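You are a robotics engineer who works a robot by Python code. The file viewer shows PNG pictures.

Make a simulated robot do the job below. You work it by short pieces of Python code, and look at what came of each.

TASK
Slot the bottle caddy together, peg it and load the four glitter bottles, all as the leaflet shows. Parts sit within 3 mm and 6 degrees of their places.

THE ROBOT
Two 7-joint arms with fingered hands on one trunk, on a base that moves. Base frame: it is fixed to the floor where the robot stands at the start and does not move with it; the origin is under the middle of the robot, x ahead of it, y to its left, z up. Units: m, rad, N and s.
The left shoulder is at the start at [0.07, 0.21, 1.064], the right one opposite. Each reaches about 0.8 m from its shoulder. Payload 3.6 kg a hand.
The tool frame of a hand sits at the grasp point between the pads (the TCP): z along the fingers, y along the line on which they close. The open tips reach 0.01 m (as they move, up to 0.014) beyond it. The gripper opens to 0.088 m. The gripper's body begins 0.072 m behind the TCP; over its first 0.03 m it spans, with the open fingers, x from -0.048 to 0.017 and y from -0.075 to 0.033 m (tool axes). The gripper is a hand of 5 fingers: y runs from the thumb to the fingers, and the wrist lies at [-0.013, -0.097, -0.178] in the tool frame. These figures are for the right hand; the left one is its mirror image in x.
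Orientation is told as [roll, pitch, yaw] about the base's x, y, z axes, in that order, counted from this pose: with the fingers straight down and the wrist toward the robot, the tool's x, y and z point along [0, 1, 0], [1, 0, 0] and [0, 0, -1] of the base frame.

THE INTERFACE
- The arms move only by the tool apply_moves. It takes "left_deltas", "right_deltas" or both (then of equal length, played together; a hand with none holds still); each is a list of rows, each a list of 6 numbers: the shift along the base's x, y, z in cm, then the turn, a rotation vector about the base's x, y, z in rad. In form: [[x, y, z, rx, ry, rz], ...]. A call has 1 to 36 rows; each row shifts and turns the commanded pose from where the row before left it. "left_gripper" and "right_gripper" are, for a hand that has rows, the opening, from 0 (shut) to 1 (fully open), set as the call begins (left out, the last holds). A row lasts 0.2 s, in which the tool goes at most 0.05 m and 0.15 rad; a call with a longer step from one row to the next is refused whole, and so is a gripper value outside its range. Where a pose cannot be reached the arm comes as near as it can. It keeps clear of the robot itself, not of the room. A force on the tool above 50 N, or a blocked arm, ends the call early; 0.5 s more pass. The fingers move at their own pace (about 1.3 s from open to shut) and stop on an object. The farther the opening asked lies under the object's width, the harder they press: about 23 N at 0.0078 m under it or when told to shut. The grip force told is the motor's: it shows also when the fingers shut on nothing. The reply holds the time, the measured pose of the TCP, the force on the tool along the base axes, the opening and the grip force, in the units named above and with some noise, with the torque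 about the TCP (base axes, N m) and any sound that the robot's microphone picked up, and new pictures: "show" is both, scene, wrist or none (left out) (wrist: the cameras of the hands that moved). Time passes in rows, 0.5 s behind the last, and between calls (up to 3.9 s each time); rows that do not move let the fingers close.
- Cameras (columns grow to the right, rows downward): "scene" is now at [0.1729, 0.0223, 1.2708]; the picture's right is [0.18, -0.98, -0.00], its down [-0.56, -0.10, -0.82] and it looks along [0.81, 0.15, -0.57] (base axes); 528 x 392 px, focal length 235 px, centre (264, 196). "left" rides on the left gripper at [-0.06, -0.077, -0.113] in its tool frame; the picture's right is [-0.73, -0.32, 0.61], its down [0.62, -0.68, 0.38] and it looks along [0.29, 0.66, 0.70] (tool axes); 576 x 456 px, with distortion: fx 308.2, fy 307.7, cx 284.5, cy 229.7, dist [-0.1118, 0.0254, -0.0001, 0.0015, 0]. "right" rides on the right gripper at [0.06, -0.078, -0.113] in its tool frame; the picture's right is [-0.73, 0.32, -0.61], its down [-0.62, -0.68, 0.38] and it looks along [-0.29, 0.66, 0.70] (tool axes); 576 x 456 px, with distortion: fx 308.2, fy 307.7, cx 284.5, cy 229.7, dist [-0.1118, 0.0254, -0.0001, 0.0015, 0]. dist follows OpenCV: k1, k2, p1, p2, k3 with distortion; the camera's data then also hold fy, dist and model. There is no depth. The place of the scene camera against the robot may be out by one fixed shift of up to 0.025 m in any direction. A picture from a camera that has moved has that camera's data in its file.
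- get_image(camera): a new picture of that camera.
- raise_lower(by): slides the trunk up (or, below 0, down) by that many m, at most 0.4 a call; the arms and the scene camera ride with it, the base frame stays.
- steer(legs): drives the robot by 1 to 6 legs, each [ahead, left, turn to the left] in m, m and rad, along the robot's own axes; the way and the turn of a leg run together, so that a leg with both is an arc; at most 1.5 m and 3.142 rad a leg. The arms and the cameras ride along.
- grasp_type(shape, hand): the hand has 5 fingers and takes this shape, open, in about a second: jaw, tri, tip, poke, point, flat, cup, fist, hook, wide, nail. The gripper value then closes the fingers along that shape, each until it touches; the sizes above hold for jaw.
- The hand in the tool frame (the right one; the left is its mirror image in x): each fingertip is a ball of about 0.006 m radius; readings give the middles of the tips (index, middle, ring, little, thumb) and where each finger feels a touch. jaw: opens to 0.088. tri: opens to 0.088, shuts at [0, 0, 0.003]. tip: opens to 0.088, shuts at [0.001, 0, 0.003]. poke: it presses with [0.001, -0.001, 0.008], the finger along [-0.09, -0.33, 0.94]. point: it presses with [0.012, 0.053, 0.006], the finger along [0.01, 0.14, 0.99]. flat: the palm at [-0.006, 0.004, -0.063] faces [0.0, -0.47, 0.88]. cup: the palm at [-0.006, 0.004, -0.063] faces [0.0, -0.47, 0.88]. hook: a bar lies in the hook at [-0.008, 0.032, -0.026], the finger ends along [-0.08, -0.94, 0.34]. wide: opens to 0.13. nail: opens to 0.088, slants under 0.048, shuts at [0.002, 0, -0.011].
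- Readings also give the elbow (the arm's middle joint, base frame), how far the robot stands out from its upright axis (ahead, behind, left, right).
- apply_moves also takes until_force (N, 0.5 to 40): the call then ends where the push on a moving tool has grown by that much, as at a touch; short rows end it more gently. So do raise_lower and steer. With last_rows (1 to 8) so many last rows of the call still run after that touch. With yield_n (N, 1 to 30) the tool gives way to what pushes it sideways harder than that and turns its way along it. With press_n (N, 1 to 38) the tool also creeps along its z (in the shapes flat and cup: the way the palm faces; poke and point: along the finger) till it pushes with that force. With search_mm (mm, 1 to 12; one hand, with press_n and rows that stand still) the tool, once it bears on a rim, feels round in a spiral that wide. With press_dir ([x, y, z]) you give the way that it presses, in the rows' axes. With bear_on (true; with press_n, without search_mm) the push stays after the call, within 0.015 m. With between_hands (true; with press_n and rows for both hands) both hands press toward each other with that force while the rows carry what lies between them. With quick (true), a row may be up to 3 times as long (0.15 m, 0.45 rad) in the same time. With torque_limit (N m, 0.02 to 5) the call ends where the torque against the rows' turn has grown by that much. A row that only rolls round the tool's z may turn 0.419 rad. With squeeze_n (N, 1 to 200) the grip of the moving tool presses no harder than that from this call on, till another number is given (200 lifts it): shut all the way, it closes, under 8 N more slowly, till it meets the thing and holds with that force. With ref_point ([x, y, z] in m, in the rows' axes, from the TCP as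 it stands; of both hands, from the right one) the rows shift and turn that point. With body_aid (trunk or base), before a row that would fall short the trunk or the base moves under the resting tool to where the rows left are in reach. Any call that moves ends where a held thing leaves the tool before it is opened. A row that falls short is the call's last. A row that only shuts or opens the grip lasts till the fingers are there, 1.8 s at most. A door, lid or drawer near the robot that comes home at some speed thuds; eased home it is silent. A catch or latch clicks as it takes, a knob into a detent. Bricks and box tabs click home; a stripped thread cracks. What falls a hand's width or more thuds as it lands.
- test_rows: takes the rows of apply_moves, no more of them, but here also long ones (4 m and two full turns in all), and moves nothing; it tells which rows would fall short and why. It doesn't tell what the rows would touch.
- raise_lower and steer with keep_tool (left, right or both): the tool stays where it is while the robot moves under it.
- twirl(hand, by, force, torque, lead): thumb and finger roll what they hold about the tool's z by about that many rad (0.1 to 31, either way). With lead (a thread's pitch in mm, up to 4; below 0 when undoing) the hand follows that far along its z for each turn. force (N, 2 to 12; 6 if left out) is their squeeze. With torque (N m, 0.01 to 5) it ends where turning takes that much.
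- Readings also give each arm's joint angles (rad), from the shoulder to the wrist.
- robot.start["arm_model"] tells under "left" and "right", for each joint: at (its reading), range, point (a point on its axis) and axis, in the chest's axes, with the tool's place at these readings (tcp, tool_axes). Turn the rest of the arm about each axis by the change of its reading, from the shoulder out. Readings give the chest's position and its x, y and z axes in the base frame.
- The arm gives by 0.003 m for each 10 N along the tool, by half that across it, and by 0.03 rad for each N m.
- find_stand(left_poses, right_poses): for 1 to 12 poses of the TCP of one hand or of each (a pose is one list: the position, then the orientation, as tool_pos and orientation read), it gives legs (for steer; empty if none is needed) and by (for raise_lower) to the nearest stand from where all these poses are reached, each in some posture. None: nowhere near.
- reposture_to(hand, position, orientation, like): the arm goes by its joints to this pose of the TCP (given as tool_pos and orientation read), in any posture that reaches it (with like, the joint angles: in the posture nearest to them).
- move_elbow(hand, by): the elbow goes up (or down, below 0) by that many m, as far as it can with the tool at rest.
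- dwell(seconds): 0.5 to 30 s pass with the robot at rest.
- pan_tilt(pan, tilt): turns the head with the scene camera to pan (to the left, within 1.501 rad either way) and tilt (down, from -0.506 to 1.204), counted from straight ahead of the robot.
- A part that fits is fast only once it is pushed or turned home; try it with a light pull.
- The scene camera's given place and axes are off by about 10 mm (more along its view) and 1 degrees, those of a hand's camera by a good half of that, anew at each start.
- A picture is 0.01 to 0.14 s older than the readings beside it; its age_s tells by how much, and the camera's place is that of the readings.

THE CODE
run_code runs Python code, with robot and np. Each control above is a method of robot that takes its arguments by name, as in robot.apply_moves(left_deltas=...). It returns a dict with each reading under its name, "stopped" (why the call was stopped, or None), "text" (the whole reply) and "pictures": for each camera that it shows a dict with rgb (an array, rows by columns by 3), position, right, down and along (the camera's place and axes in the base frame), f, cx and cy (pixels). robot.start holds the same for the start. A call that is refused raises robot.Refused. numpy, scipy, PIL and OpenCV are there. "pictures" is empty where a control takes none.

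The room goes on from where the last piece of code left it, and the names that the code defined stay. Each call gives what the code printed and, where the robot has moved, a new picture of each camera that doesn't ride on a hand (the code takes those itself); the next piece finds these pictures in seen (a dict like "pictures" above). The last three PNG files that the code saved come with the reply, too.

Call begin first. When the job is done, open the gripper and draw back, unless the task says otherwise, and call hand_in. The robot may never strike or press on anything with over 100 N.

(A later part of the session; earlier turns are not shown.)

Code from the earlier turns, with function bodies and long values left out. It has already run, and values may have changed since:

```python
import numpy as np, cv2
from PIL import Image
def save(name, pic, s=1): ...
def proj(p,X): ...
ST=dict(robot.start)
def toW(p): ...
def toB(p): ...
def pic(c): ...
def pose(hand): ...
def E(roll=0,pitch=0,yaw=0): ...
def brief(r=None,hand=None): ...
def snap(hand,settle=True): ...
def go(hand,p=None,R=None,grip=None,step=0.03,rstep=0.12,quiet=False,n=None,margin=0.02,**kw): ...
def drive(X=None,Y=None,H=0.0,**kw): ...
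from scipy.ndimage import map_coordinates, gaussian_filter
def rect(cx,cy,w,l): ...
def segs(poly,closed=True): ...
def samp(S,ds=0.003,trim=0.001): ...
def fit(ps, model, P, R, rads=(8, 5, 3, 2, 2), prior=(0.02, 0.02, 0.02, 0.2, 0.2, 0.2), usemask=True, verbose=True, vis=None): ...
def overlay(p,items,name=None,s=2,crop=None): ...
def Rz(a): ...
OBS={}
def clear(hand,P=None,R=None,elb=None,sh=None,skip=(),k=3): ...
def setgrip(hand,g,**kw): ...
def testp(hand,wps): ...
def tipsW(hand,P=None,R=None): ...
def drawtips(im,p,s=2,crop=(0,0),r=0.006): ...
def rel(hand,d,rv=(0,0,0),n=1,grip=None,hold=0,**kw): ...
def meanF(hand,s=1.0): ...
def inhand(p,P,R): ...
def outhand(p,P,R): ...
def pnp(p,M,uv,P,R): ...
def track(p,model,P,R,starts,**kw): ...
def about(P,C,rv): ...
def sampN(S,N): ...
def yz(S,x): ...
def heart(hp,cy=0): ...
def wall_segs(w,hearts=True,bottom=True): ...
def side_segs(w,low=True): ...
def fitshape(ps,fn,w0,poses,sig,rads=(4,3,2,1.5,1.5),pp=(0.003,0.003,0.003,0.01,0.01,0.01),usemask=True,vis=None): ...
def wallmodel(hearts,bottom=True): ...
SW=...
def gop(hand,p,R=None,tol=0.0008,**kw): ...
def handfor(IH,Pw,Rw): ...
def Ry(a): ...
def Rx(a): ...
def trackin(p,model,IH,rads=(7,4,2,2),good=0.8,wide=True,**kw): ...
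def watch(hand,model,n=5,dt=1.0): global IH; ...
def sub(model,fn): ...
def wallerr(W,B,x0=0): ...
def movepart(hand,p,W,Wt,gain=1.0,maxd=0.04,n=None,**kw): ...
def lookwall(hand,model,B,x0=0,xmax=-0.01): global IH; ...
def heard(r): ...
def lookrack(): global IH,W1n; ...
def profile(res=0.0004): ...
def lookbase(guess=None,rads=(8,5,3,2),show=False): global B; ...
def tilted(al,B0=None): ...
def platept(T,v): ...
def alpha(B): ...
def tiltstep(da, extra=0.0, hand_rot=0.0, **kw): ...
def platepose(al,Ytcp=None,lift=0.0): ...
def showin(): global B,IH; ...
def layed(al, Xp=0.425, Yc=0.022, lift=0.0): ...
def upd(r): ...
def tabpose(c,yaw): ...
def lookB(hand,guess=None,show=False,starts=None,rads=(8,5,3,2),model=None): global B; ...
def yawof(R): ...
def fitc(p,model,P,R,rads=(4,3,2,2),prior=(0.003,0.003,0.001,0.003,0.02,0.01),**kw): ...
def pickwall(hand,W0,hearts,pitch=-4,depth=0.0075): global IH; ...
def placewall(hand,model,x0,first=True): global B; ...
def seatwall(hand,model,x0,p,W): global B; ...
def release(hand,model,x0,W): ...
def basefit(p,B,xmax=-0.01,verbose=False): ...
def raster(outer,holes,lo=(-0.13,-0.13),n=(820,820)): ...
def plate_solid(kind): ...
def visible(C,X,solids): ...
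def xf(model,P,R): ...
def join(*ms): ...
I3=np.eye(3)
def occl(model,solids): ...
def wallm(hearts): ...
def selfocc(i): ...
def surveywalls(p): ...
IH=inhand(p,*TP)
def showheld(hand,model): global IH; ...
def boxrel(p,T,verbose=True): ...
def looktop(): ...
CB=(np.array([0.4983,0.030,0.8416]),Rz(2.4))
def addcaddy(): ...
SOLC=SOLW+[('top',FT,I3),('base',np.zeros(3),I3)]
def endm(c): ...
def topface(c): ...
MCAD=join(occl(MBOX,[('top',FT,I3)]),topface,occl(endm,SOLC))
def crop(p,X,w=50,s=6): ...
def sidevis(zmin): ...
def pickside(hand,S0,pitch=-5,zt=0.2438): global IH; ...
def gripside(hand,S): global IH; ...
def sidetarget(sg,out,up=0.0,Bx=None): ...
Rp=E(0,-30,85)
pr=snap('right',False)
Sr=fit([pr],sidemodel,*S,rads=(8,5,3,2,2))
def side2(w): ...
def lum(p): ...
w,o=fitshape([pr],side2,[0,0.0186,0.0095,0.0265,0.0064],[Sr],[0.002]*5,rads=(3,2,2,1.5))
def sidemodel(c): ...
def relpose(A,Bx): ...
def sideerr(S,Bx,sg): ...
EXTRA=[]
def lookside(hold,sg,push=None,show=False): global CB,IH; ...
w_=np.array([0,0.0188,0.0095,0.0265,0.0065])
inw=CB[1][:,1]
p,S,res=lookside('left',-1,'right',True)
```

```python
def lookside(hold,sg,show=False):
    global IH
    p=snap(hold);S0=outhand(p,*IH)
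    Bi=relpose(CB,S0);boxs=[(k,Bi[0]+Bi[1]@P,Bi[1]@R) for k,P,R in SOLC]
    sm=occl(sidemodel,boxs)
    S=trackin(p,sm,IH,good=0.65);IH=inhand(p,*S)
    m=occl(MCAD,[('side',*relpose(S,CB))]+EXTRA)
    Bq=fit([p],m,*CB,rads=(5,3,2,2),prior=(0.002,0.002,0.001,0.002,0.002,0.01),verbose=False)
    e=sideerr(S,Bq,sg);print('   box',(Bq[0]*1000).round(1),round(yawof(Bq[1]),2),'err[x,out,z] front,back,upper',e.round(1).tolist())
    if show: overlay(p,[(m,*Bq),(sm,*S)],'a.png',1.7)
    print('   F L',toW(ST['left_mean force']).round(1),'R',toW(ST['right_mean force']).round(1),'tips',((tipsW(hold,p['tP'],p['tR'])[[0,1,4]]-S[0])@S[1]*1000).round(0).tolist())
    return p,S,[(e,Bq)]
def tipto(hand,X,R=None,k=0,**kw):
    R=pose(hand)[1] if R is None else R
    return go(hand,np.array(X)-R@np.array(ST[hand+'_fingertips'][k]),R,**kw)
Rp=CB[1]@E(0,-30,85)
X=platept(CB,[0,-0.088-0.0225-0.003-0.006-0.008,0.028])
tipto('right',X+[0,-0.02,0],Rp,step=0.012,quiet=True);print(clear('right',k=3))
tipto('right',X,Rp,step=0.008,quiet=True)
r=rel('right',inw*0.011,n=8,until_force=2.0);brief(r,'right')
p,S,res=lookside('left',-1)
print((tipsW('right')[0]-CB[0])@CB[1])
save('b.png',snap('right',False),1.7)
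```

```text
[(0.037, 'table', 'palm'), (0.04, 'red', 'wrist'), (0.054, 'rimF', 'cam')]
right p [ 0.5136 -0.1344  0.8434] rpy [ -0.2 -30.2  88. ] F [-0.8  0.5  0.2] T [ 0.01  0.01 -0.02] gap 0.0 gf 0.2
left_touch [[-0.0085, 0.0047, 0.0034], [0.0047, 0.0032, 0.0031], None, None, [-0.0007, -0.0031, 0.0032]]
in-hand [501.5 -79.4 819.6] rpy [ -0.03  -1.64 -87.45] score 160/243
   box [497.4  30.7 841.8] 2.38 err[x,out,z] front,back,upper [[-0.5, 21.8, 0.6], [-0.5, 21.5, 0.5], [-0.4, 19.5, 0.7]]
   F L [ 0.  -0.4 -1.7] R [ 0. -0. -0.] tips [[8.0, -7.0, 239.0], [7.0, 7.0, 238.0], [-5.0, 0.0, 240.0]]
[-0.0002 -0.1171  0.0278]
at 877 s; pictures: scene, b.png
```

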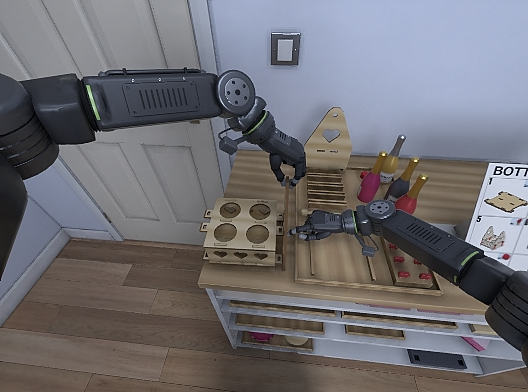

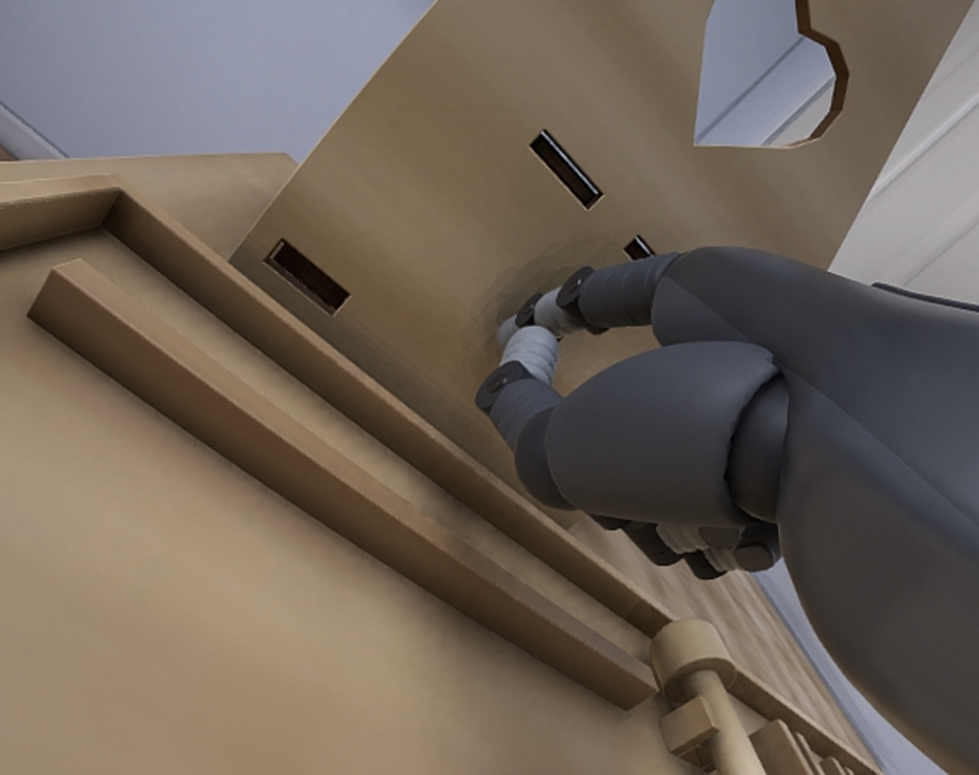

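```python
def rel2(dl,dr,n=4,rl=(0,0,0),rr=(0,0,0),**kw):
    r=upd(robot.apply_moves(left_deltas=[list(map(float,np.r_[toB(dl)*100/n,toB(rl)/n]))]*n,right_deltas=[list(map(float,np.r_[toB(dr)*100/n,toB(rr)/n]))]*n,**kw))
    if r['stopped']:print('  stop:',r['stopped'][:160])
    return r
r=rel2([0,0,-0.0006],inw*0.004,n=4,until_force=2.5)
p,S,res=lookside('left',-1)
```

```text
in-hand [503.1 -74.5 818.3] rpy [ -0.05  -0.25 -87.49] score 137/223
   box [498.8  30.  841.1] 2.36 err[x,out,z] front,back,upper [[-0.0, 16.6, 0.1], [-0.0, 16.3, 0.1], [-0.0, 16.2, 0.3]]
   F L [ 0.5  0.1 -0. ] R [-0.1 -0.7 -0.1] tips [[8.0, -7.0, 239.0], [7.0, 7.0, 239.0], [-5.0, 0.0, 239.0]]
at 878 s; pictures: scene
```

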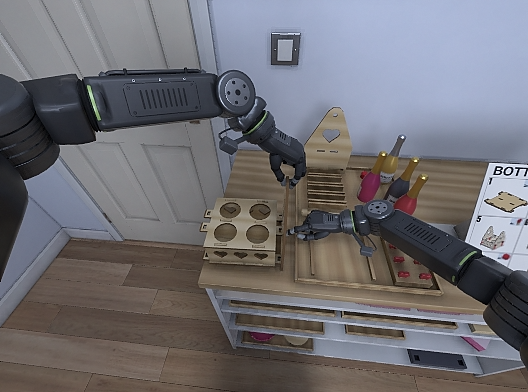

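```python
for d in(0.006,0.006):
    r=rel2(inw*d+[0,0,0.0002],inw*d,n=5,until_force=3)
    p,S,res=lookside('left',-1)
    if r['stopped']:break
e=res[0][0];d=e[:,1].mean()/1000+0.0007
if not r['stopped']:
    r=rel2(inw*(d-0.0005),inw*d,n=5,until_force=3)
    p,S,res=lookside('left',-1,True)
save('b.png',snap('right',False),1.7)
```

```text
stop: stopped in row 5 (left hand): the force on the tool changed by as much as was asked; the commanded pose now lies on the row's line, as far along as the tool got
in-hand [501.4 -69.9 819.3] rpy [ -0.06   0.01 -86.19] score 133/210
   box [497.5  30.4 842. ] 2.27 err[x,out,z] front,back,upper [[0.0, 13.9, 0.1], [-0.0, 10.7, 0.1], [-0.0, 12.3, 0.3]]
   F L [0.9 0.4 1.2] R [ 0.  -0.4 -0.1] tips [[7.0, -8.0, 239.0], [7.0, 6.0, 239.0], [-5.0, 0.0, 239.0]]
at 881 s; pictures: scene, b.png
```

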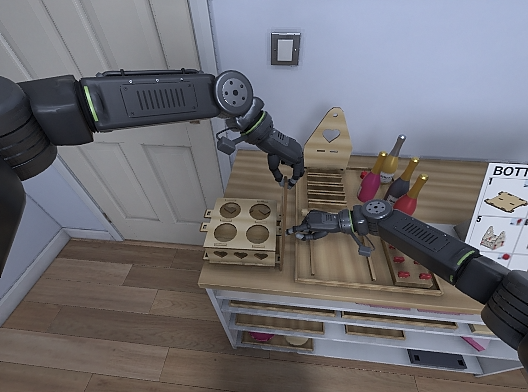

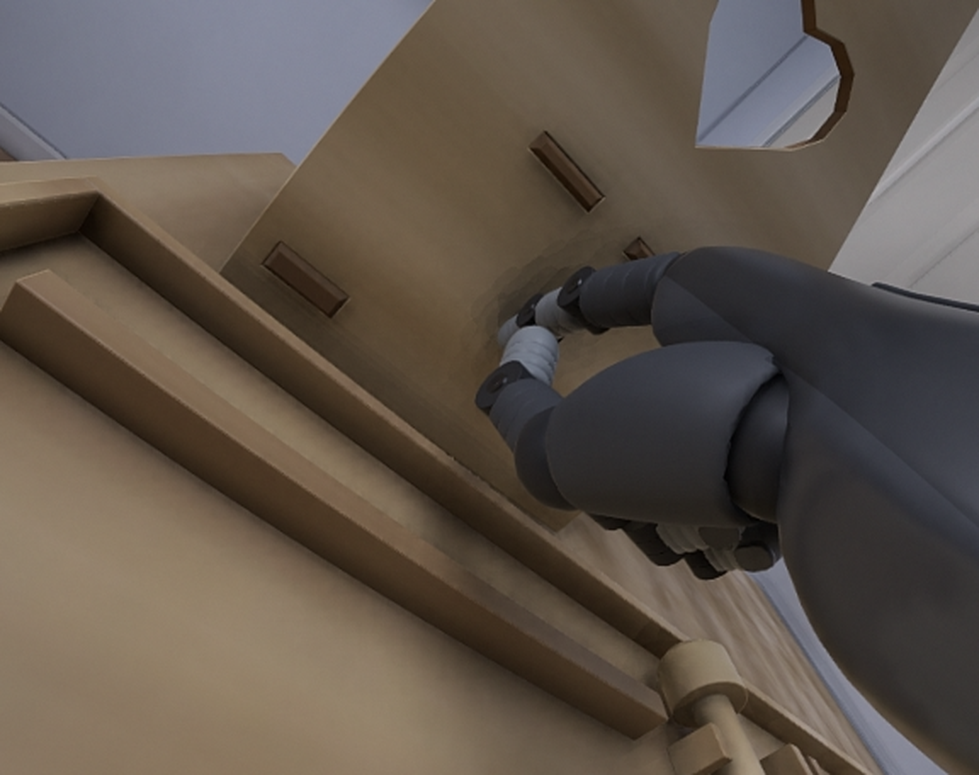

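```python
setgrip('left',0.25)
def lookfree(hand,S,sg,show=False):
    p=snap(hand)
    Bi=relpose(CB,S);boxs=[(k,Bi[0]+Bi[1]@P,Bi[1]@R) for k,P,R in SOLC];sm=occl(sidemodel,boxs)
    S=track(p,sm,*S,[(CB[1][:,1]*d,I3) for d in(0,0.003,-0.003)],rads=(6,4,2,2))
    m=occl(MCAD,[('side',*relpose(S,CB))]+EXTRA)
    Bq=fit([p],m,*CB,rads=(5,3,2,2),prior=(0.002,0.002,0.001,0.002,0.002,0.01),verbose=False)
    e=sideerr(S,Bq,sg);print('   box',(Bq[0]*1000).round(1),round(yawof(Bq[1]),2),'err',e.round(1).tolist(),'F L',toW(ST['left_mean force']).round(1),'R',toW(ST['right_mean force']).round(1))
    if show: overlay(p,[(m,*Bq),(sm,*S)],'a.png',1.7)
    return p,S,e,Bq
p,S,e,Bq=lookfree('left',S,-1)
for d in(0.006,0.005,0.003):
    r=rel2(inw*d*0.9,inw*d,n=4,until_force=3)
    p,S,e,Bq=lookfree('left',(S[0]+inw*d,S[1]),-1,True)
    if r['stopped'] or e[:,1].max()<0.6:break
```

```text
track [501.6 -70.4 819. ] rpy [ -0.09  -0.11 -86.21] score 130/201
   box [497.6  29.6 841.7] 2.3 err [[-0.0, 13.6, 0.1], [-0.1, 10.6, 0.0], [0.0, 11.9, 0.3]] F L [ 0.2  0.2 -0.5] R [-0.2  0.2  0.5]
track [498.7 -59.3 819.4] rpy [ -0.79   0.27 -82.16] score 83/197
   box [497.6  30.6 841.6] 2.38 err [[-2.1, 7.4, 1.2], [-2.6, -3.6, -0.3], [-1.3, 2.2, 0.7]] F L [ 0.3  0.5 -0.1] R [-0.  -0.7  0.3]
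track [498.5 -54.1 820.3] rpy [ -0.86   0.82 -84.04] score 83/192
   box [498.2  30.4 841.7] 2.38 err [[-2.8, 0.3, 2.2], [-3.1, -7.0, 0.5], [-1.7, -2.3, 1.6]] F L [ 0.1 -0.5 -0.2] R [-0.1 -0.6  0.1]
at 887 s; pictures: scene, a.png
```

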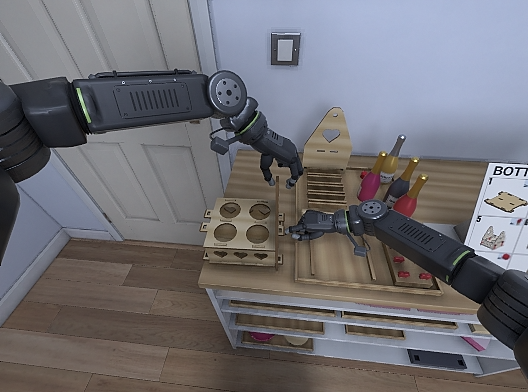

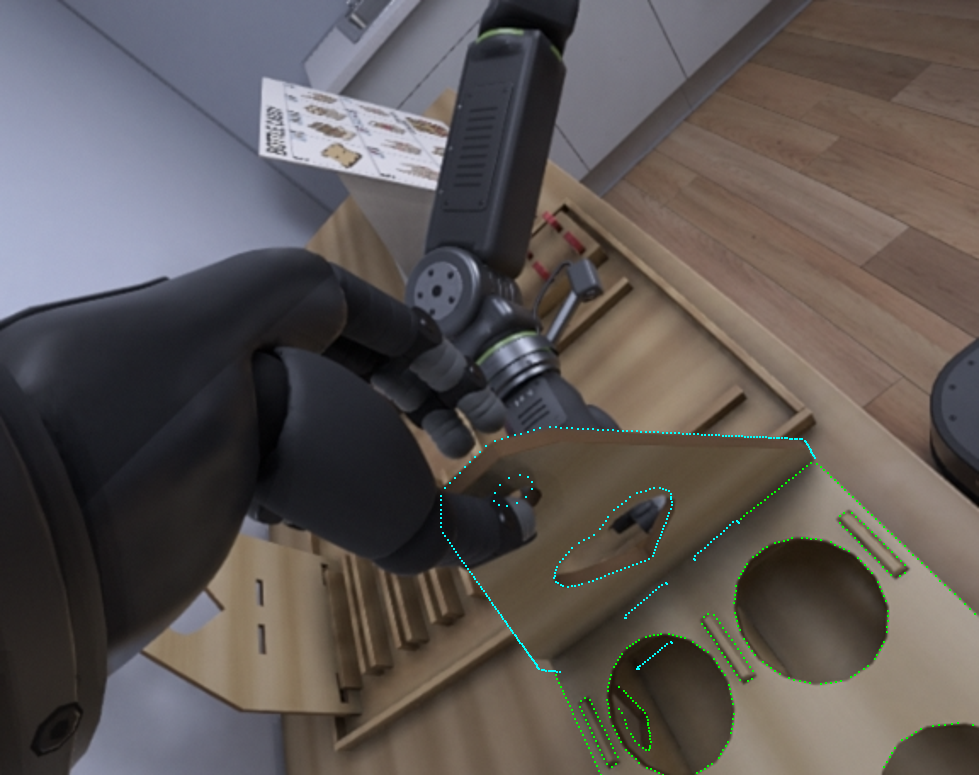

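```python
rel('left',[0,0,0.035],n=4)
r=rel('right',inw*0.0025,n=3,until_force=3);print(meanF('right',1.0))
rel('right',-inw*0.02,n=3)
p,S,e,Bq=lookfree('left',sidetarget(-1,0.0),-1,True)
go('right',[0.44,-0.17,0.90],E(0,-25,55),quiet=True,step=0.02);print(clear('right',k=2))
p,S,e,Bq=lookfree('right',sidetarget(-1,0.0),-1,False);save('b.png',p,2)
```

```text
[-0.131  -0.1514 -0.11  ]
track [501.4 -58.1 818.8] rpy [ -0.23   0.09 -87.5 ] score 150/248
   box [498.   30.6 841.6] 2.5 err [[-0.4, 0.8, 0.2], [-0.4, 0.8, -0.2], [-0.2, 0.9, 0.2]] F L [-0.3  0.3  0.2] R [-0.1 -0.2 -0. ]
[(0.079, 'rimF', 'palm'), (0.087, 'caddy', 'palm')]
track [501.8 -58.6 818.7] rpy [  0.    -0.09 -87.39] score 292/387
   box [499.   30.2 841.4] 2.36 err [[-0.9, 1.0, 0.1], [-0.9, 0.5, 0.0], [-0.8, 0.7, 0.3]] F L [-0.   0.2  0.1] R [ 0.6 -0.3 -0. ]
at 895 s; pictures: scene, a.png, b.png
```

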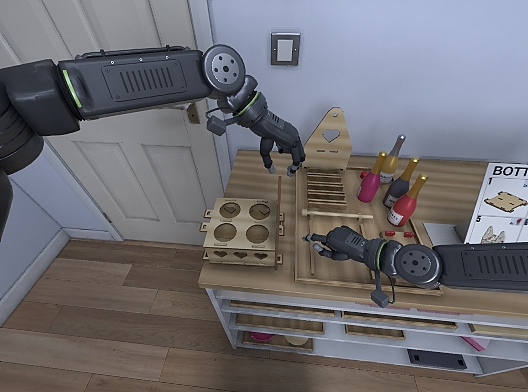

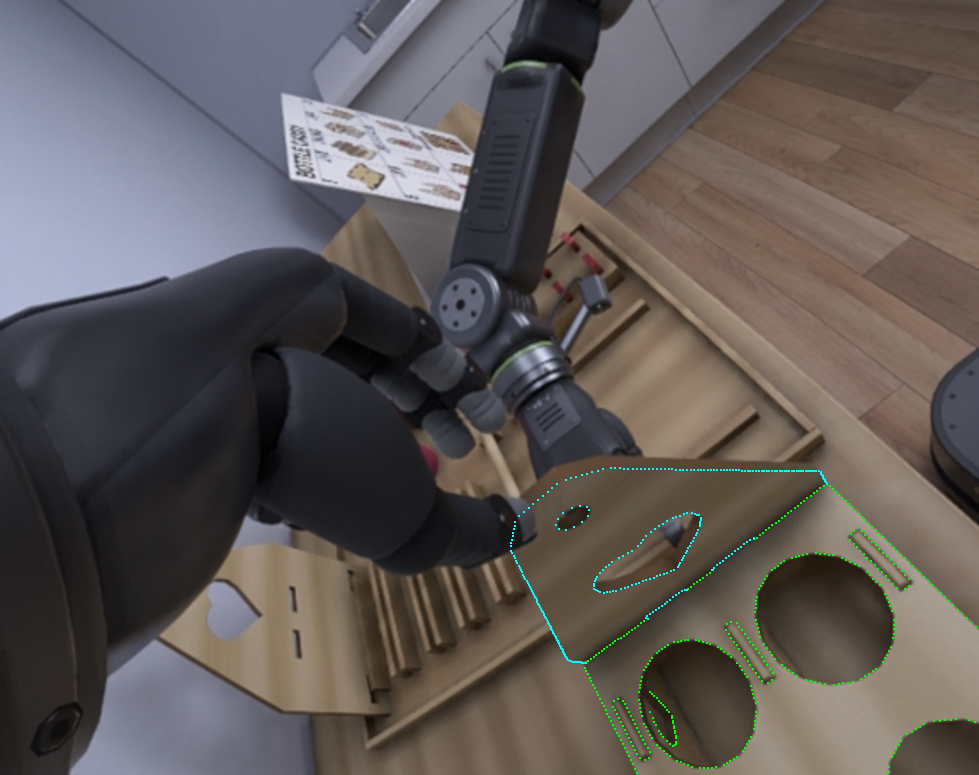

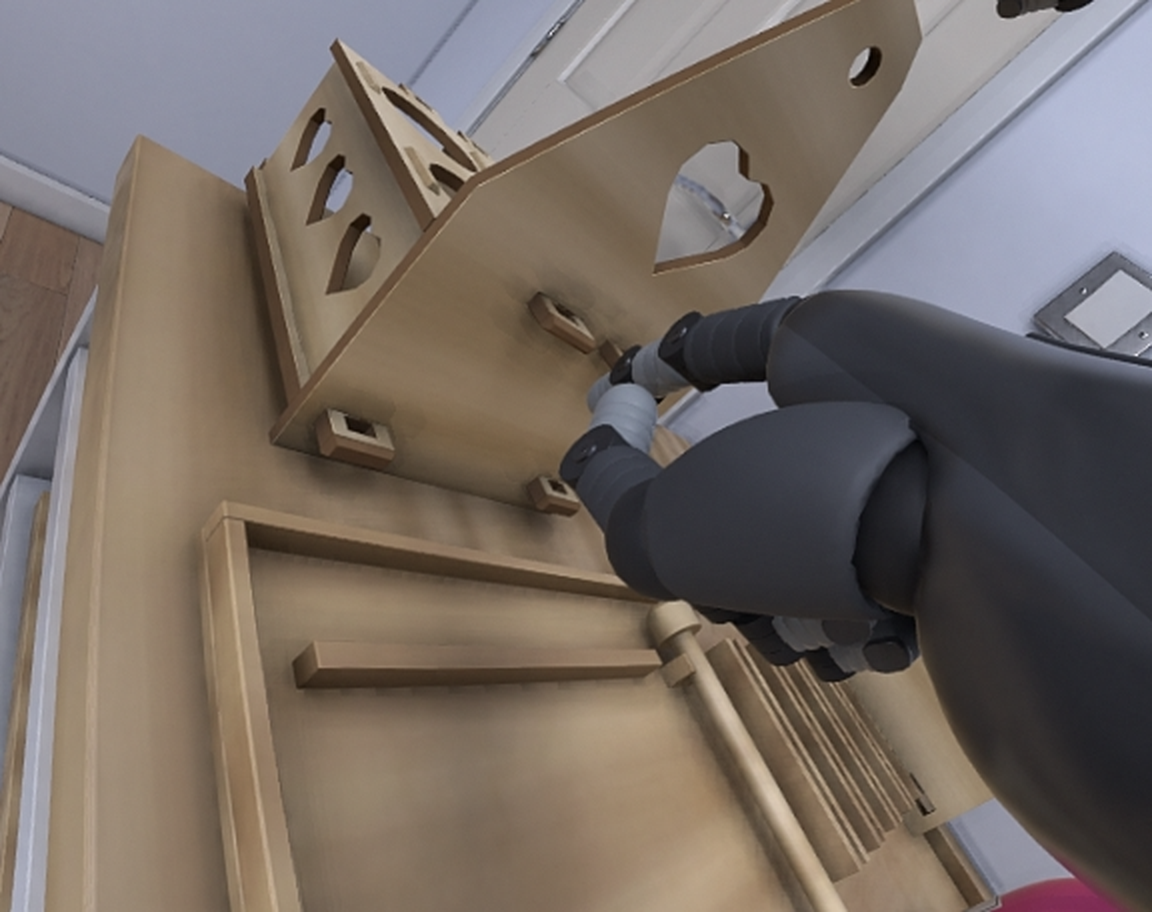

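```python
def addcaddy(sides=(-1,)):
    OBS['caddy']=(CB[0]+[0,0,0.03],np.array([0.08,0.106,0.05]),CB[1])
    for sg in sides:
        for i,(hw,z0,z1) in enumerate(((0.08,-0.022,0.11),(0.07,0.11,0.15),(0.052,0.15,0.19),(0.033,0.19,0.228))):
            OBS['cs%d_%d'%(sg,i)]=(platept(CB,[0,sg*0.088,(z0+z1)/2]),np.array([hw,0.004,(z1-z0)/2]),CB[1])
addcaddy()
go('right',[0.42,-0.27,1.0],E(0,-20,45),quiet=True)
go('right',[0.38,-0.36,1.12],E(0,-15,10),quiet=True)
go('left',[0.50,0.10,1.12],E(0,-10,-85),quiet=True)
drive(-0.03,0.06)
upd(robot.grasp_type(shape='point',hand='left'))
RpL=CB[1]@E(0,-30,-85)
X=platept(CB,[0,0.085+0.006+0.012,-0.004])
tip=np.array(ST['left_fingertips'][0])
print(testp('left',[(X+[0,0.06,0.12]-RpL@tip,RpL),(X+[0,0.03,0]-RpL@tip,RpL),(X+[0,-0.03,0]-RpL@tip,RpL)]))
tipto('left',X+[0,0.07,0.13],RpL,quiet=True);tipto('left',X+[0,0.035,0.003],RpL,quiet=True,step=0.02);print(clear('left',k=3))
SIDER=(np.array([0,-0.088,-0.0228]),Rz(-90));SIDEL=(np.array([0,0.088,-0.0228]),Rz(90))
def cadmodel(sides):
    sol=[('side',*s_) for s_ in sides]
    return join(occl(MCAD,sol),*[occl(xf(sidemodel,*s_),SOLC+[q for j,q in enumerate(sol) if j!=i]) for i,s_ in enumerate(sides)])
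MC1=cadmodel([SIDER])
p=snap('left');Bq=fit([p],MC1,*CB,rads=(5,3,2,2))
tipto('left',X,RpL,quiet=True,step=0.01)
r=rel('left',-inw*(0.012+0.017),n=12,until_force=7);brief(r,'left')
rel('left',inw*0.035,n=4)
p=snap('left');Bq=track(p,MC1,CB[0]-inw*0.017,CB[1],[(inw*d,Rz(a)) for d in(0,0.003,-0.003) for a in(0,-2,2)],rads=(6,4,2,2))
overlay(p,[(MC1,*Bq)],'a.png',1.7)
```

```text
base [-0.0309  0.0605 -0.0032] None
(6, 'every row is in reach')
[(0.071, 'caddy', 'palm'), (0.082, 'table', 'palm'), (0.261, 'cs-1_0', 'palm')]
fit [498.1  30.7 841.4] rpy [ 0.13 -0.02  2.38] n 888 inl 681 med 0.25
left p [0.502  0.1525 0.8123] rpy [  0.3 -30.  -82.7] F [ 0.1  1.9 -0.7] T [ 0.    0.   -0.01] gap 0.0805 gf 0.0
left_touch [[-0.0108, 0.0571, 0.0038], None, None, None, None]
track [498.7  15.  841.5] rpy [0.05 0.01 1.88] score 413/835
at 914 s; pictures: scene, a.png
```

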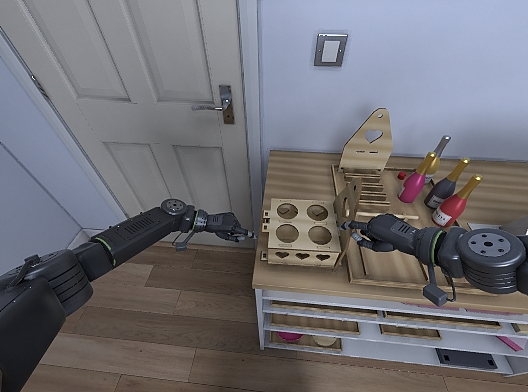

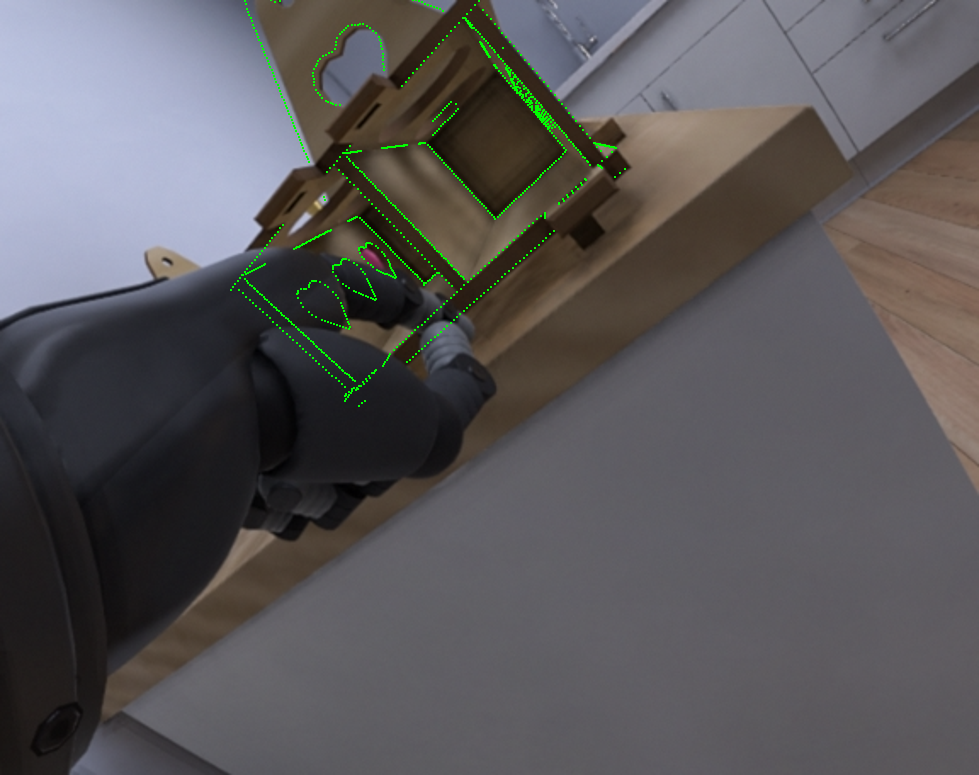

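```python
import inspect
print(OBS)
print(CB, Bq)
brief()
```

```text
{'table': (array([ 0.664 , -0.4535,  0.4096]), array([0.296 , 0.5865, 0.4096]), array([[1., 0., 0.],
       [0., 1., 0.],
       [0., 0., 1.]])), 'wall': (array([1.0775, 0.    , 1.25  ]), array([0.1225, 2.    , 1.25  ]), array([[1., 0., 0.],
       [0., 1., 0.],
       [0., 0., 1.]])), 'leaflet': (array([ 0.5053, -0.7086,  0.9531]), array([0.21  , 0.1485, 0.003 ]), array([[ 0.    ,  0.5001, -0.866 ],
       [-1.    ,  0.    , -0.0076],
       [ 0.    ,  0.866 ,  0.5001]])), 'leafstand': (array([ 0.55 , -0.705,  0.885]), array([0.05 , 0.145, 0.065]), array([[1., 0., 0.],
       [0., 1., 0.],
       [0., 0., 1.]])), 'gold': (array([ 0.797, -0.412,  0.875]), array([0.027, 0.027, 0.055]), array([[1., 0., 0.],
       [0., 1., 0.],
       [0., 0., 1.]])), 'goldn': (array([ 0.797 , -0.412 ,  0.9685]), array([0.013 , 0.013 , 0.0385]), array([[1., 0., 0.],
       [0., 1., 0.],
       [0., 0., 1.]])), 'pink': (array([ 0.706, -0.337,  0.875]), array([0.027, 0.027, 0.055]), array([[1., 0., 0.],
       [0., 1., 0.],
       [0., 0., 1.]])), 'pinkn': (array([ 0.706 , -0.337 ,  0.9685]), array([0.013 , 0.013 , 0.0385]), array([[1., 0., 0.],
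       [0., 1., 0.],
       [0., 0., 1.]])), 'silver': (array([ 0.686, -0.416,  0.875]), array([0.027, 0.027, 0.055]), array([[1., 0., 0.],
       [0., 1., 0.],
       [0., 0., 1.]])), 'silvern': (array([ 0.686 , -0.416 ,  0.9685]), array([0.013 , 0.013 , 0.0385]), array([[1., 0., 0.],
       [0., 1., 0.],
       [0., 0., 1.]])), 'red': (array([ 0.617, -0.415,  0.875]), array([0.027, 0.027, 0.055]), array([[1., 0., 0.],
       [0., 1., 0.],
       [0., 0., 1.]])), 'redn': (array([ 0.617 , -0.415 ,  0.9685]), array([0.013 , 0.013 , 0.0385]), array([[1., 0., 0.],
       [0., 1., 0.],
       [0., 0., 1.]])), 's2': (array([ 0.827 , -0.2075,  0.895 ]), array([0.004 , 0.0805, 0.075 ]), array([[1., 0., 0.],
       [0., 1., 0.],
       [0., 0., 1.]])), 's2m': (array([ 0.827 , -0.2075,  0.995 ]), array([0.004 , 0.0675, 0.025 ]), array([[1., 0., 0.],
       [0., 1., 0.],
       [0., 0., 1.]])), 's2t': (array([ 0.827 , -0.2075,  1.048 ]), array([0.004 , 0.0425, 0.028 ]), array([[1., 0., 0.],
       [0., 1., 0.],
       [0., 0., 1.]])), 'rimL': (array([ 0.6225, -0.111 ,  0.8305]), array([0.2285, 0.003 , 0.0105]), array([[1., 0., 0.],
       [0., 1., 0.],
       [0., 0., 1.]])), 'rimR': (array([ 0.6225, -0.4585,  0.8305]), array([0.2285, 0.0035, 0.0105]), array([[1., 0., 0.],
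       [0., 1., 0.],
       [0., 0., 1.]])), 'rimF': (array([ 0.3975, -0.285 ,  0.8305]), array([0.0035, 0.177 , 0.0105]), array([[1., 0., 0.],
       [0., 1., 0.],
       [0., 0., 1.]])), 'caddy': (array([0.4983, 0.03  , 0.8716]), array([0.08 , 0.106, 0.05 ]), array([[ 0.9991, -0.0419,  0.    ],
       [ 0.0419,  0.9991,  0.    ],
       [ 0.    ,  0.    ,  1.    ]])), 'cs-1_0': (array([ 0.502 , -0.0579,  0.8856]), array([0.08 , 0.004, 0.066]), array([[ 0.9991, -0.0419,  0.    ],
       [ 0.0419,  0.9991,  0.    ],
       [ 0.    ,  0.    ,  1.    ]])), 'cs-1_1': (array([ 0.502 , -0.0579,  0.9716]), array([0.07 , 0.004, 0.02 ]), array([[ 0.9991, -0.0419,  0.    ],
       [ 0.0419,  0.9991,  0.    ],
       [ 0.    ,  0.    ,  1.    ]])), 'cs-1_2': (array([ 0.502 , -0.0579,  1.0116]), array([0.052, 0.004, 0.02 ]), array([[ 0.9991, -0.0419,  0.    ],
       [ 0.0419,  0.9991,  0.    ],
       [ 0.    ,  0.    ,  1.    ]])), 'cs-1_3': (array([ 0.502 , -0.0579,  1.0506]), array([0.033, 0.004, 0.019]), array([[ 0.9991, -0.0419,  0.    ],
       [ 0.0419,  0.9991,  0.    ],
       [ 0.    ,  0.    ,  1.    ]]))}
(array([0.4983, 0.03  , 0.8416]), array([[ 0.9991, -0.0419,  0.    ],
       [ 0.0419,  0.9991,  0.    ],
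       [ 0.    ,  0.    ,  1.    ]])) (array([0.4987, 0.015 , 0.8415]), array([[ 0.9995, -0.0328,  0.0002],
       [ 0.0328,  0.9995, -0.0008],
       [-0.0002,  0.0008,  1.    ]]))
left p [0.501  0.189  0.8113] rpy [  0.2 -30.  -82.7] F [ 0.  -0.3  0.1] T [ 0.01 -0.01 -0.01] gap 0.0001 gf 0.0
right p [ 0.4131 -0.1019  0.971 ] rpy [  0.1 -22.1  47.5] F [ 0.4 -1.2  0.1] T [-0.01 -0.02  0.02] gap 0.0807 gf 0.0
at 914 s; pictures: none, as the robot has not moved
```

```python
print(EXTRA, SIDER if 'SIDER' in globals() else None)
save('a.png',pic('scene'),2);pr=snap('right',settle=False);save('b.png',pr,2);pl=snap('left',settle=False);save('c.png',pl,2)
```

```text
[] (array([ 0.    , -0.088 , -0.0228]), array([[ 0.,  1.,  0.],
       [-1.,  0., -0.],
       [-0.,  0.,  1.]]))
at 914 s; pictures: a.png, b.png, c.png
```

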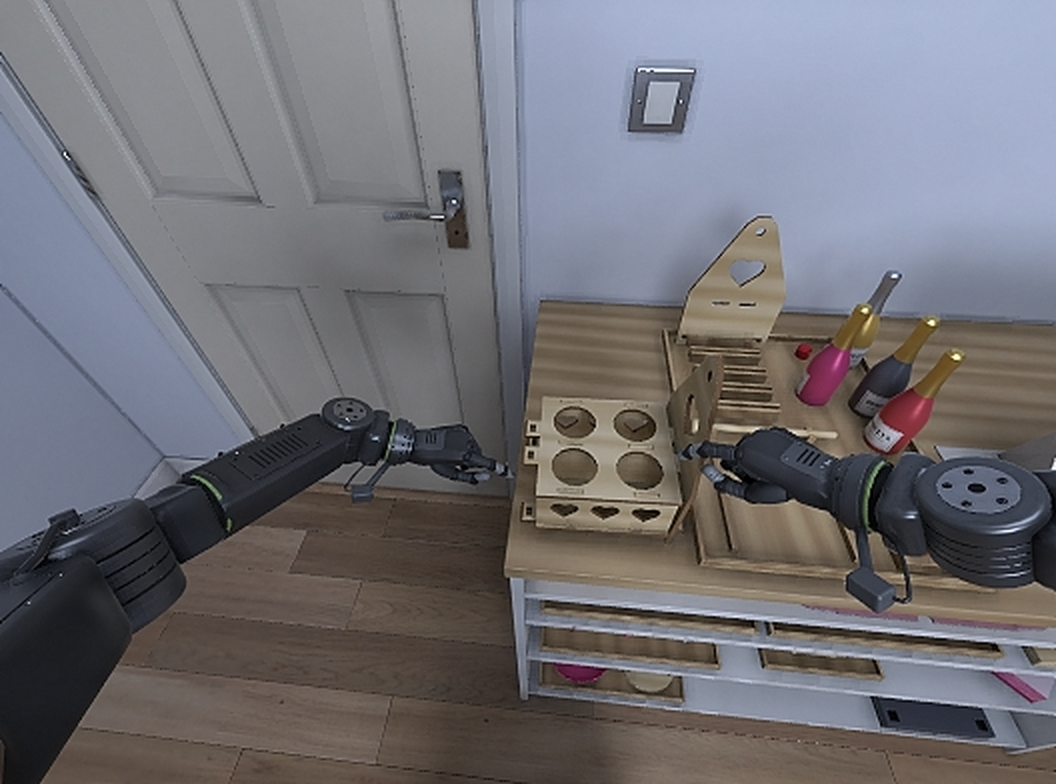

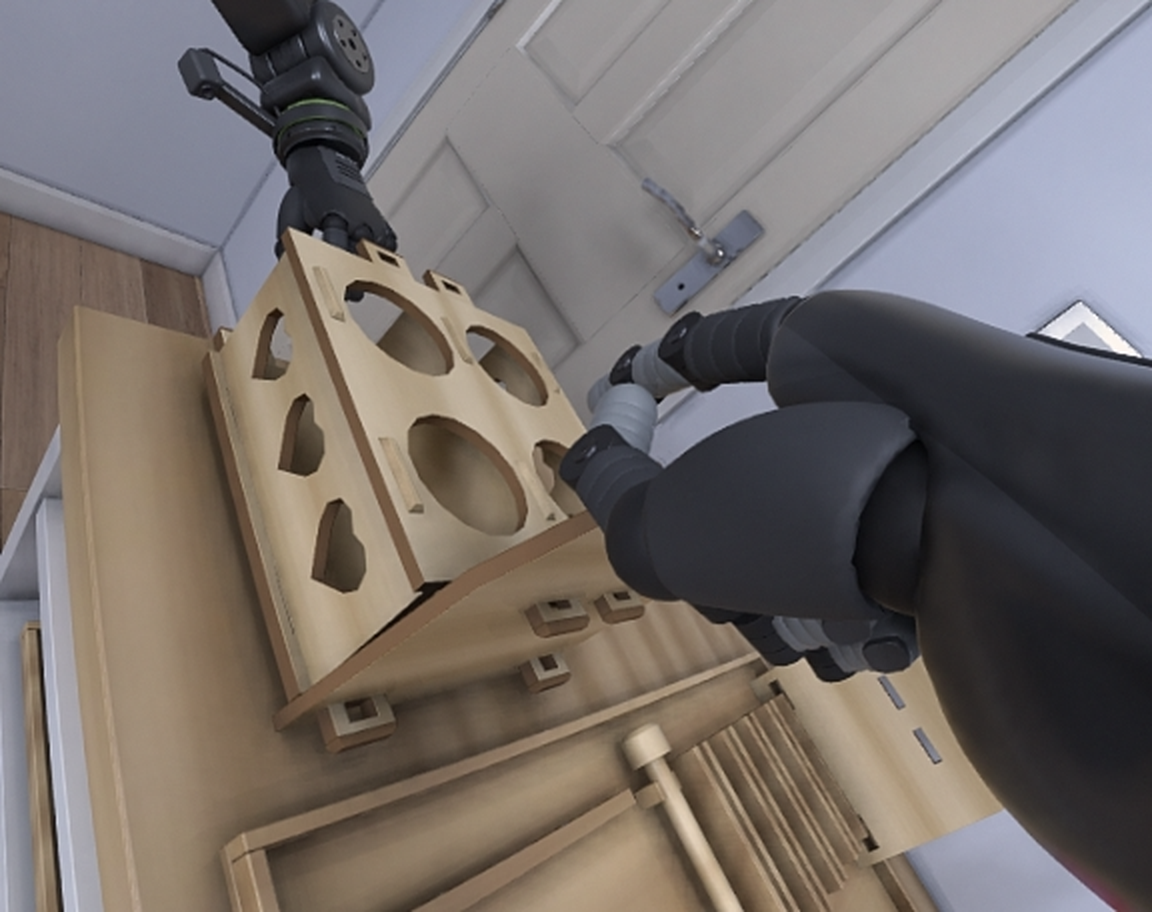

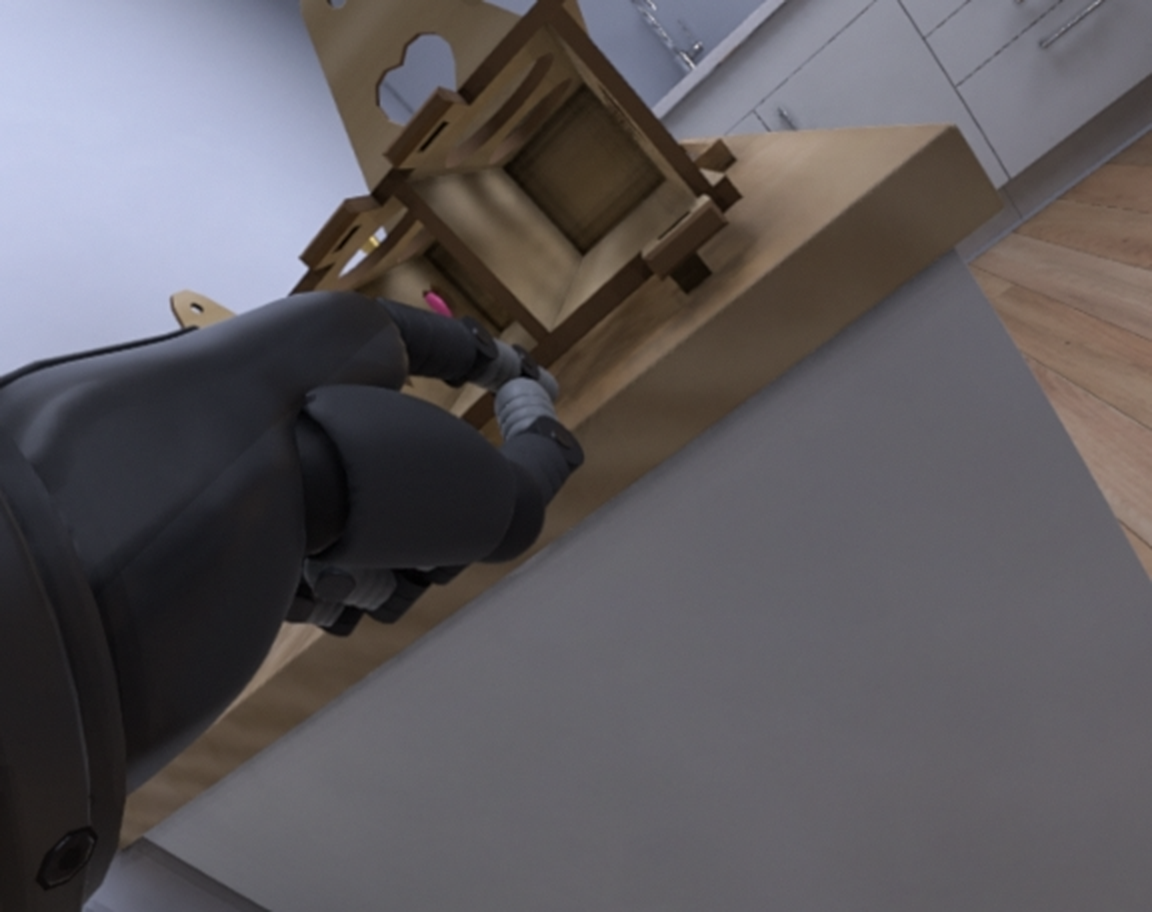

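```python
pr=snap('right')
m=cadmodel([SIDER])
B1=track(pr,m,*Bq,[(np.array(d),I3) for d in[(0,0,0),(0.002,0,0),(-0.002,0,0),(0,0.002,0),(0,-0.002,0)]],rads=(5,3,2,2),prior=(0.01,0.01,0.002,0.003,0.003,0.05))
overlay(pr,[(m,*B1)],'a.png',2)
print(pose('right')[0],pose('left')[0],ST['right_joint angles'],ST['left_joint angles'])
```

```text
track [499.6  13.6 841.7] rpy [-0.05 -0.    1.92] score 716/1065
[ 0.4132 -0.102   0.971 ] [0.5011 0.189  0.8114] [2.009, 1.143, -2.562, 2.236, 2.824, 0.206, -1.365] [0.778, 0.618, -1.143, 0.991, 2.41, -1.004, -1.81]
at 914 s; pictures: scene, a.png
```

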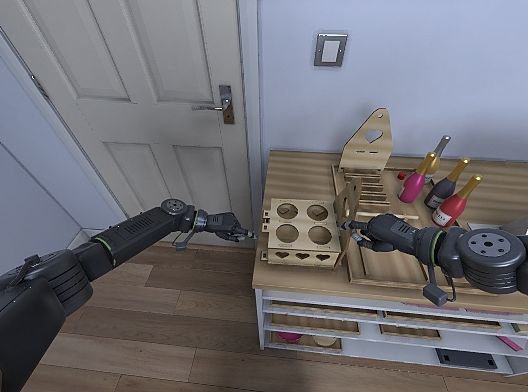

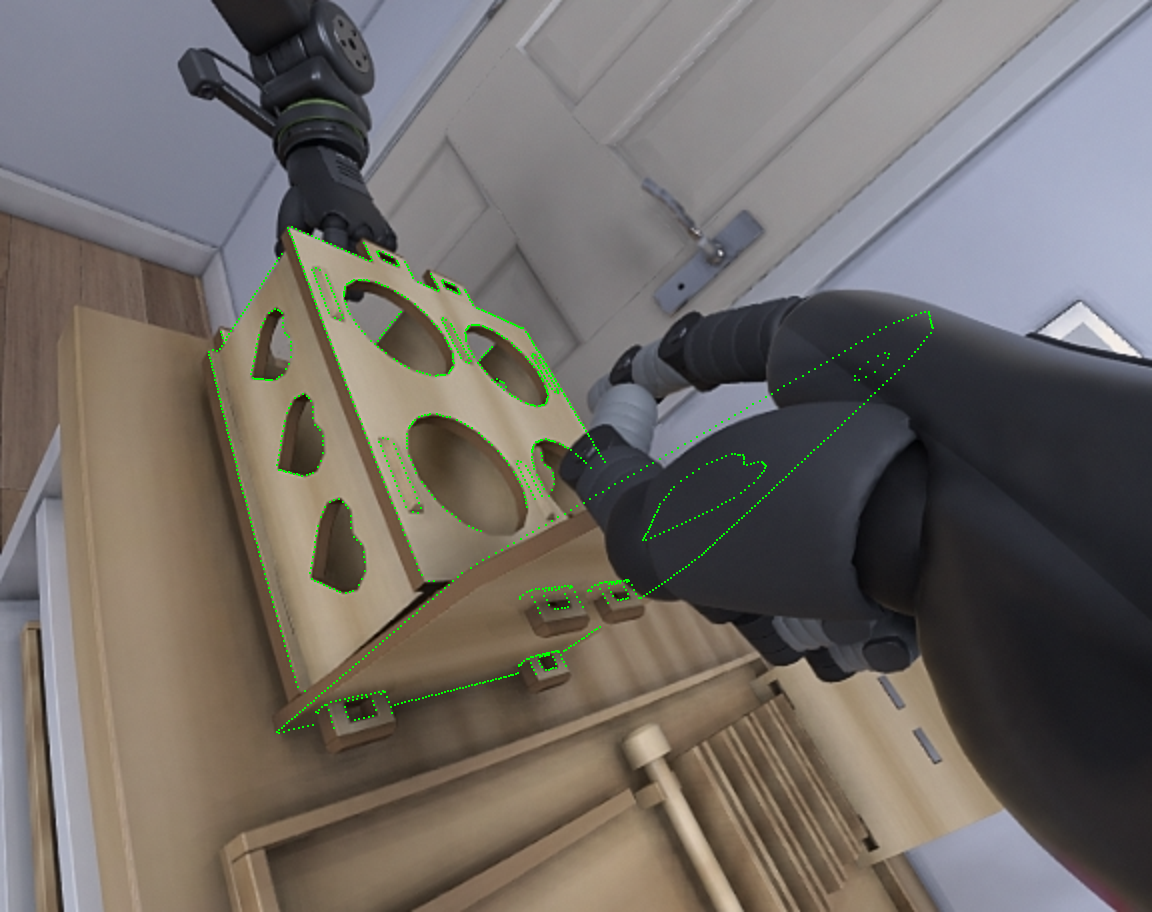

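```python
CB=(np.array([0.4996,0.0136,0.8416]),Rz(1.92));inw=CB[1][:,1];addcaddy(sides=(-1,))
S0=sidetarget(-1,0)
Bi=relpose(CB,S0);boxs=[(k,Bi[0]+Bi[1]@P,Bi[1]@R) for k,P,R in SOLC];sm=occl(sidemodel,boxs)
starts=[]
for a in(0,1,2,3,4):
    dP,dR=about(S0[0],S0[0],CB[1]@np.array([a,0,0.]));starts.append((dP,dR))
SR=track(pr,sm,*S0,starts,rads=(6,4,2,2),prior=(0.002,0.005,0.001,0.1,0.01,0.05))
print(sideerr(SR,CB,-1).round(1))
overlay(pr,[(sm,*SR)],'a.png',4,crop=(110,220,400,400))
im=Image.fromarray(pr['rgb'].astype(np.uint8)).crop((110,220,400,400)).resize((1160,720),Image.BICUBIC);im.save('b.png')
```

```text
track [502.6 -73.3 819.3] rpy [  0.4    3.28 -87.69] score 83/161
[[-0.1  0.4  0.1]
 [-0.1 -0.4  0.9]
 [-0.6  4.4  0.6]]
at 914 s; pictures: a.png, b.png
```

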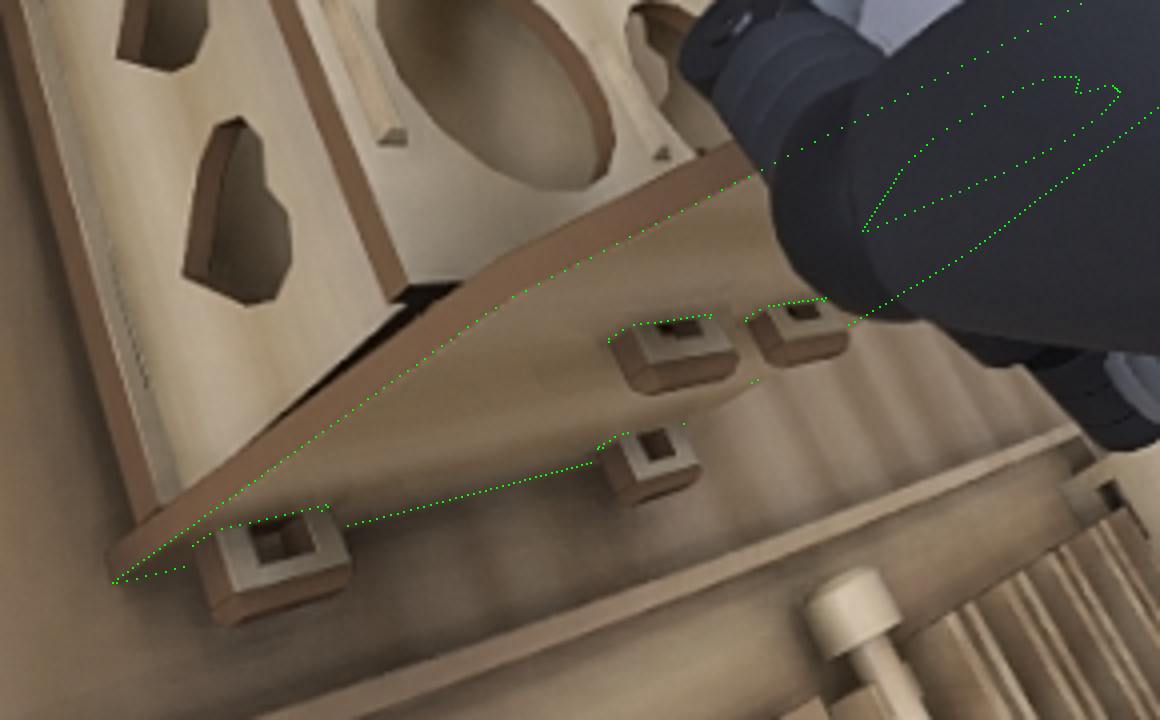

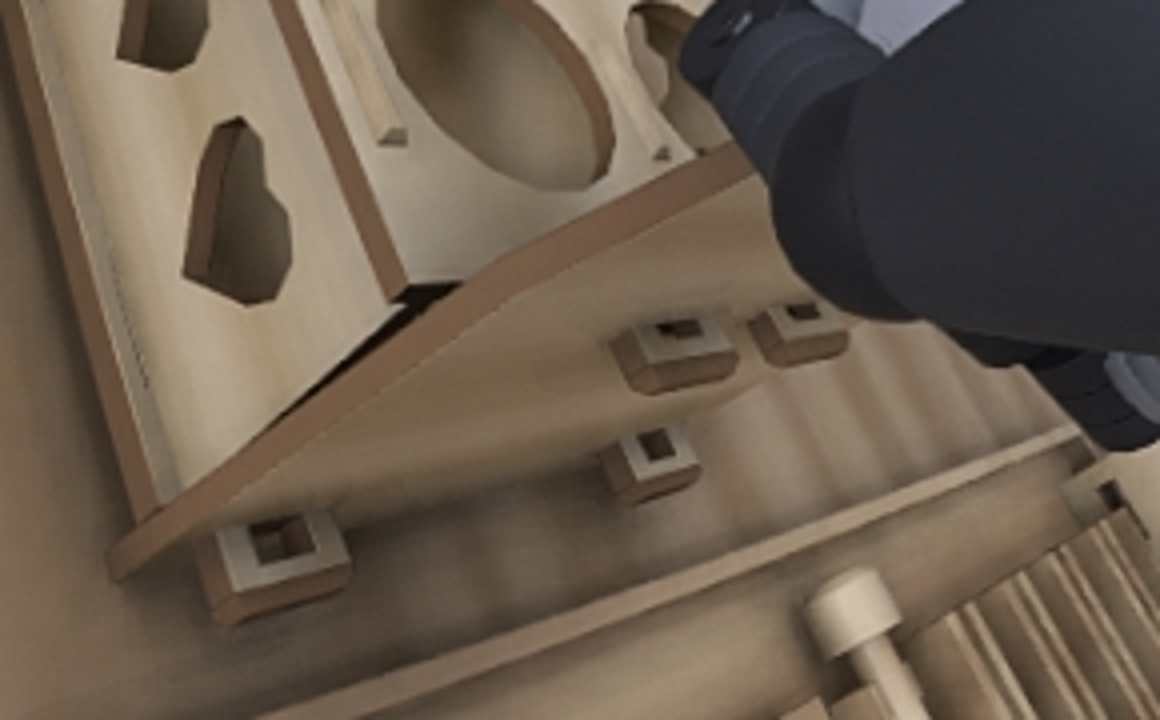

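```python
Rp=CB[1]@E(0,-30,80)
tp=np.array(ST['right_fingertips'][0]);print(tp)
X1=platept(CB,[0,-0.091-0.006-0.03,0.052]);P1=X1-Rp@tp
P0=pose('right')[0]
w0=(P0+[0.0,-0.06,0.0],pose('right')[1]);w1=(P1+[0,-0.01,0.04],Rp)
print(P1,testp('right',[w0,w1,(P1,Rp)]))
print(clear('right',P1,Rp))
go('right',*w0,quiet=True);go('right',*w1,quiet=True);print(clear('right'))
go('right',P1,Rp);print(clear('right'),tipsW('right')[0])
p=snap('right');drawtips(overlay(p,[(sm,*SR),(MCAD,*CB)]),p).save('a.png')
```

```text
[ 0.011   0.0512 -0.0003]
[ 0.5085 -0.1586  0.8677] (6, 'right hand would fall short: row 1 (row 1: joint 3, 5 at its end (1 is at the shoulder); short by 0.041 m and 0.0 rad; another posture of the arm reaches the last pose; with body_aid the robot looks for a place from which the rows are in reach)')
[(0.06, 'caddy', 'palm'), (0.06, 'table', 'palm'), (0.067, 'red', 'wrist')]
[(0.068, 'redn', 'wrist'), (0.078, 'caddy', 'palm'), (0.08, 'red', 'wrist')]
right p [ 0.5084 -0.1578  0.8668] rpy [ -0.2 -29.7  81.8] F [0.5 0.8 0.5] T [ 0.01  0.   -0.01] gap 0.0002 gf 0.0
[(0.059, 'caddy', 'palm'), (0.059, 'table', 'palm'), (0.067, 'rimF', 'cam')] [ 0.5035 -0.1106  0.8931]
at 919 s; pictures: scene, a.png
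```

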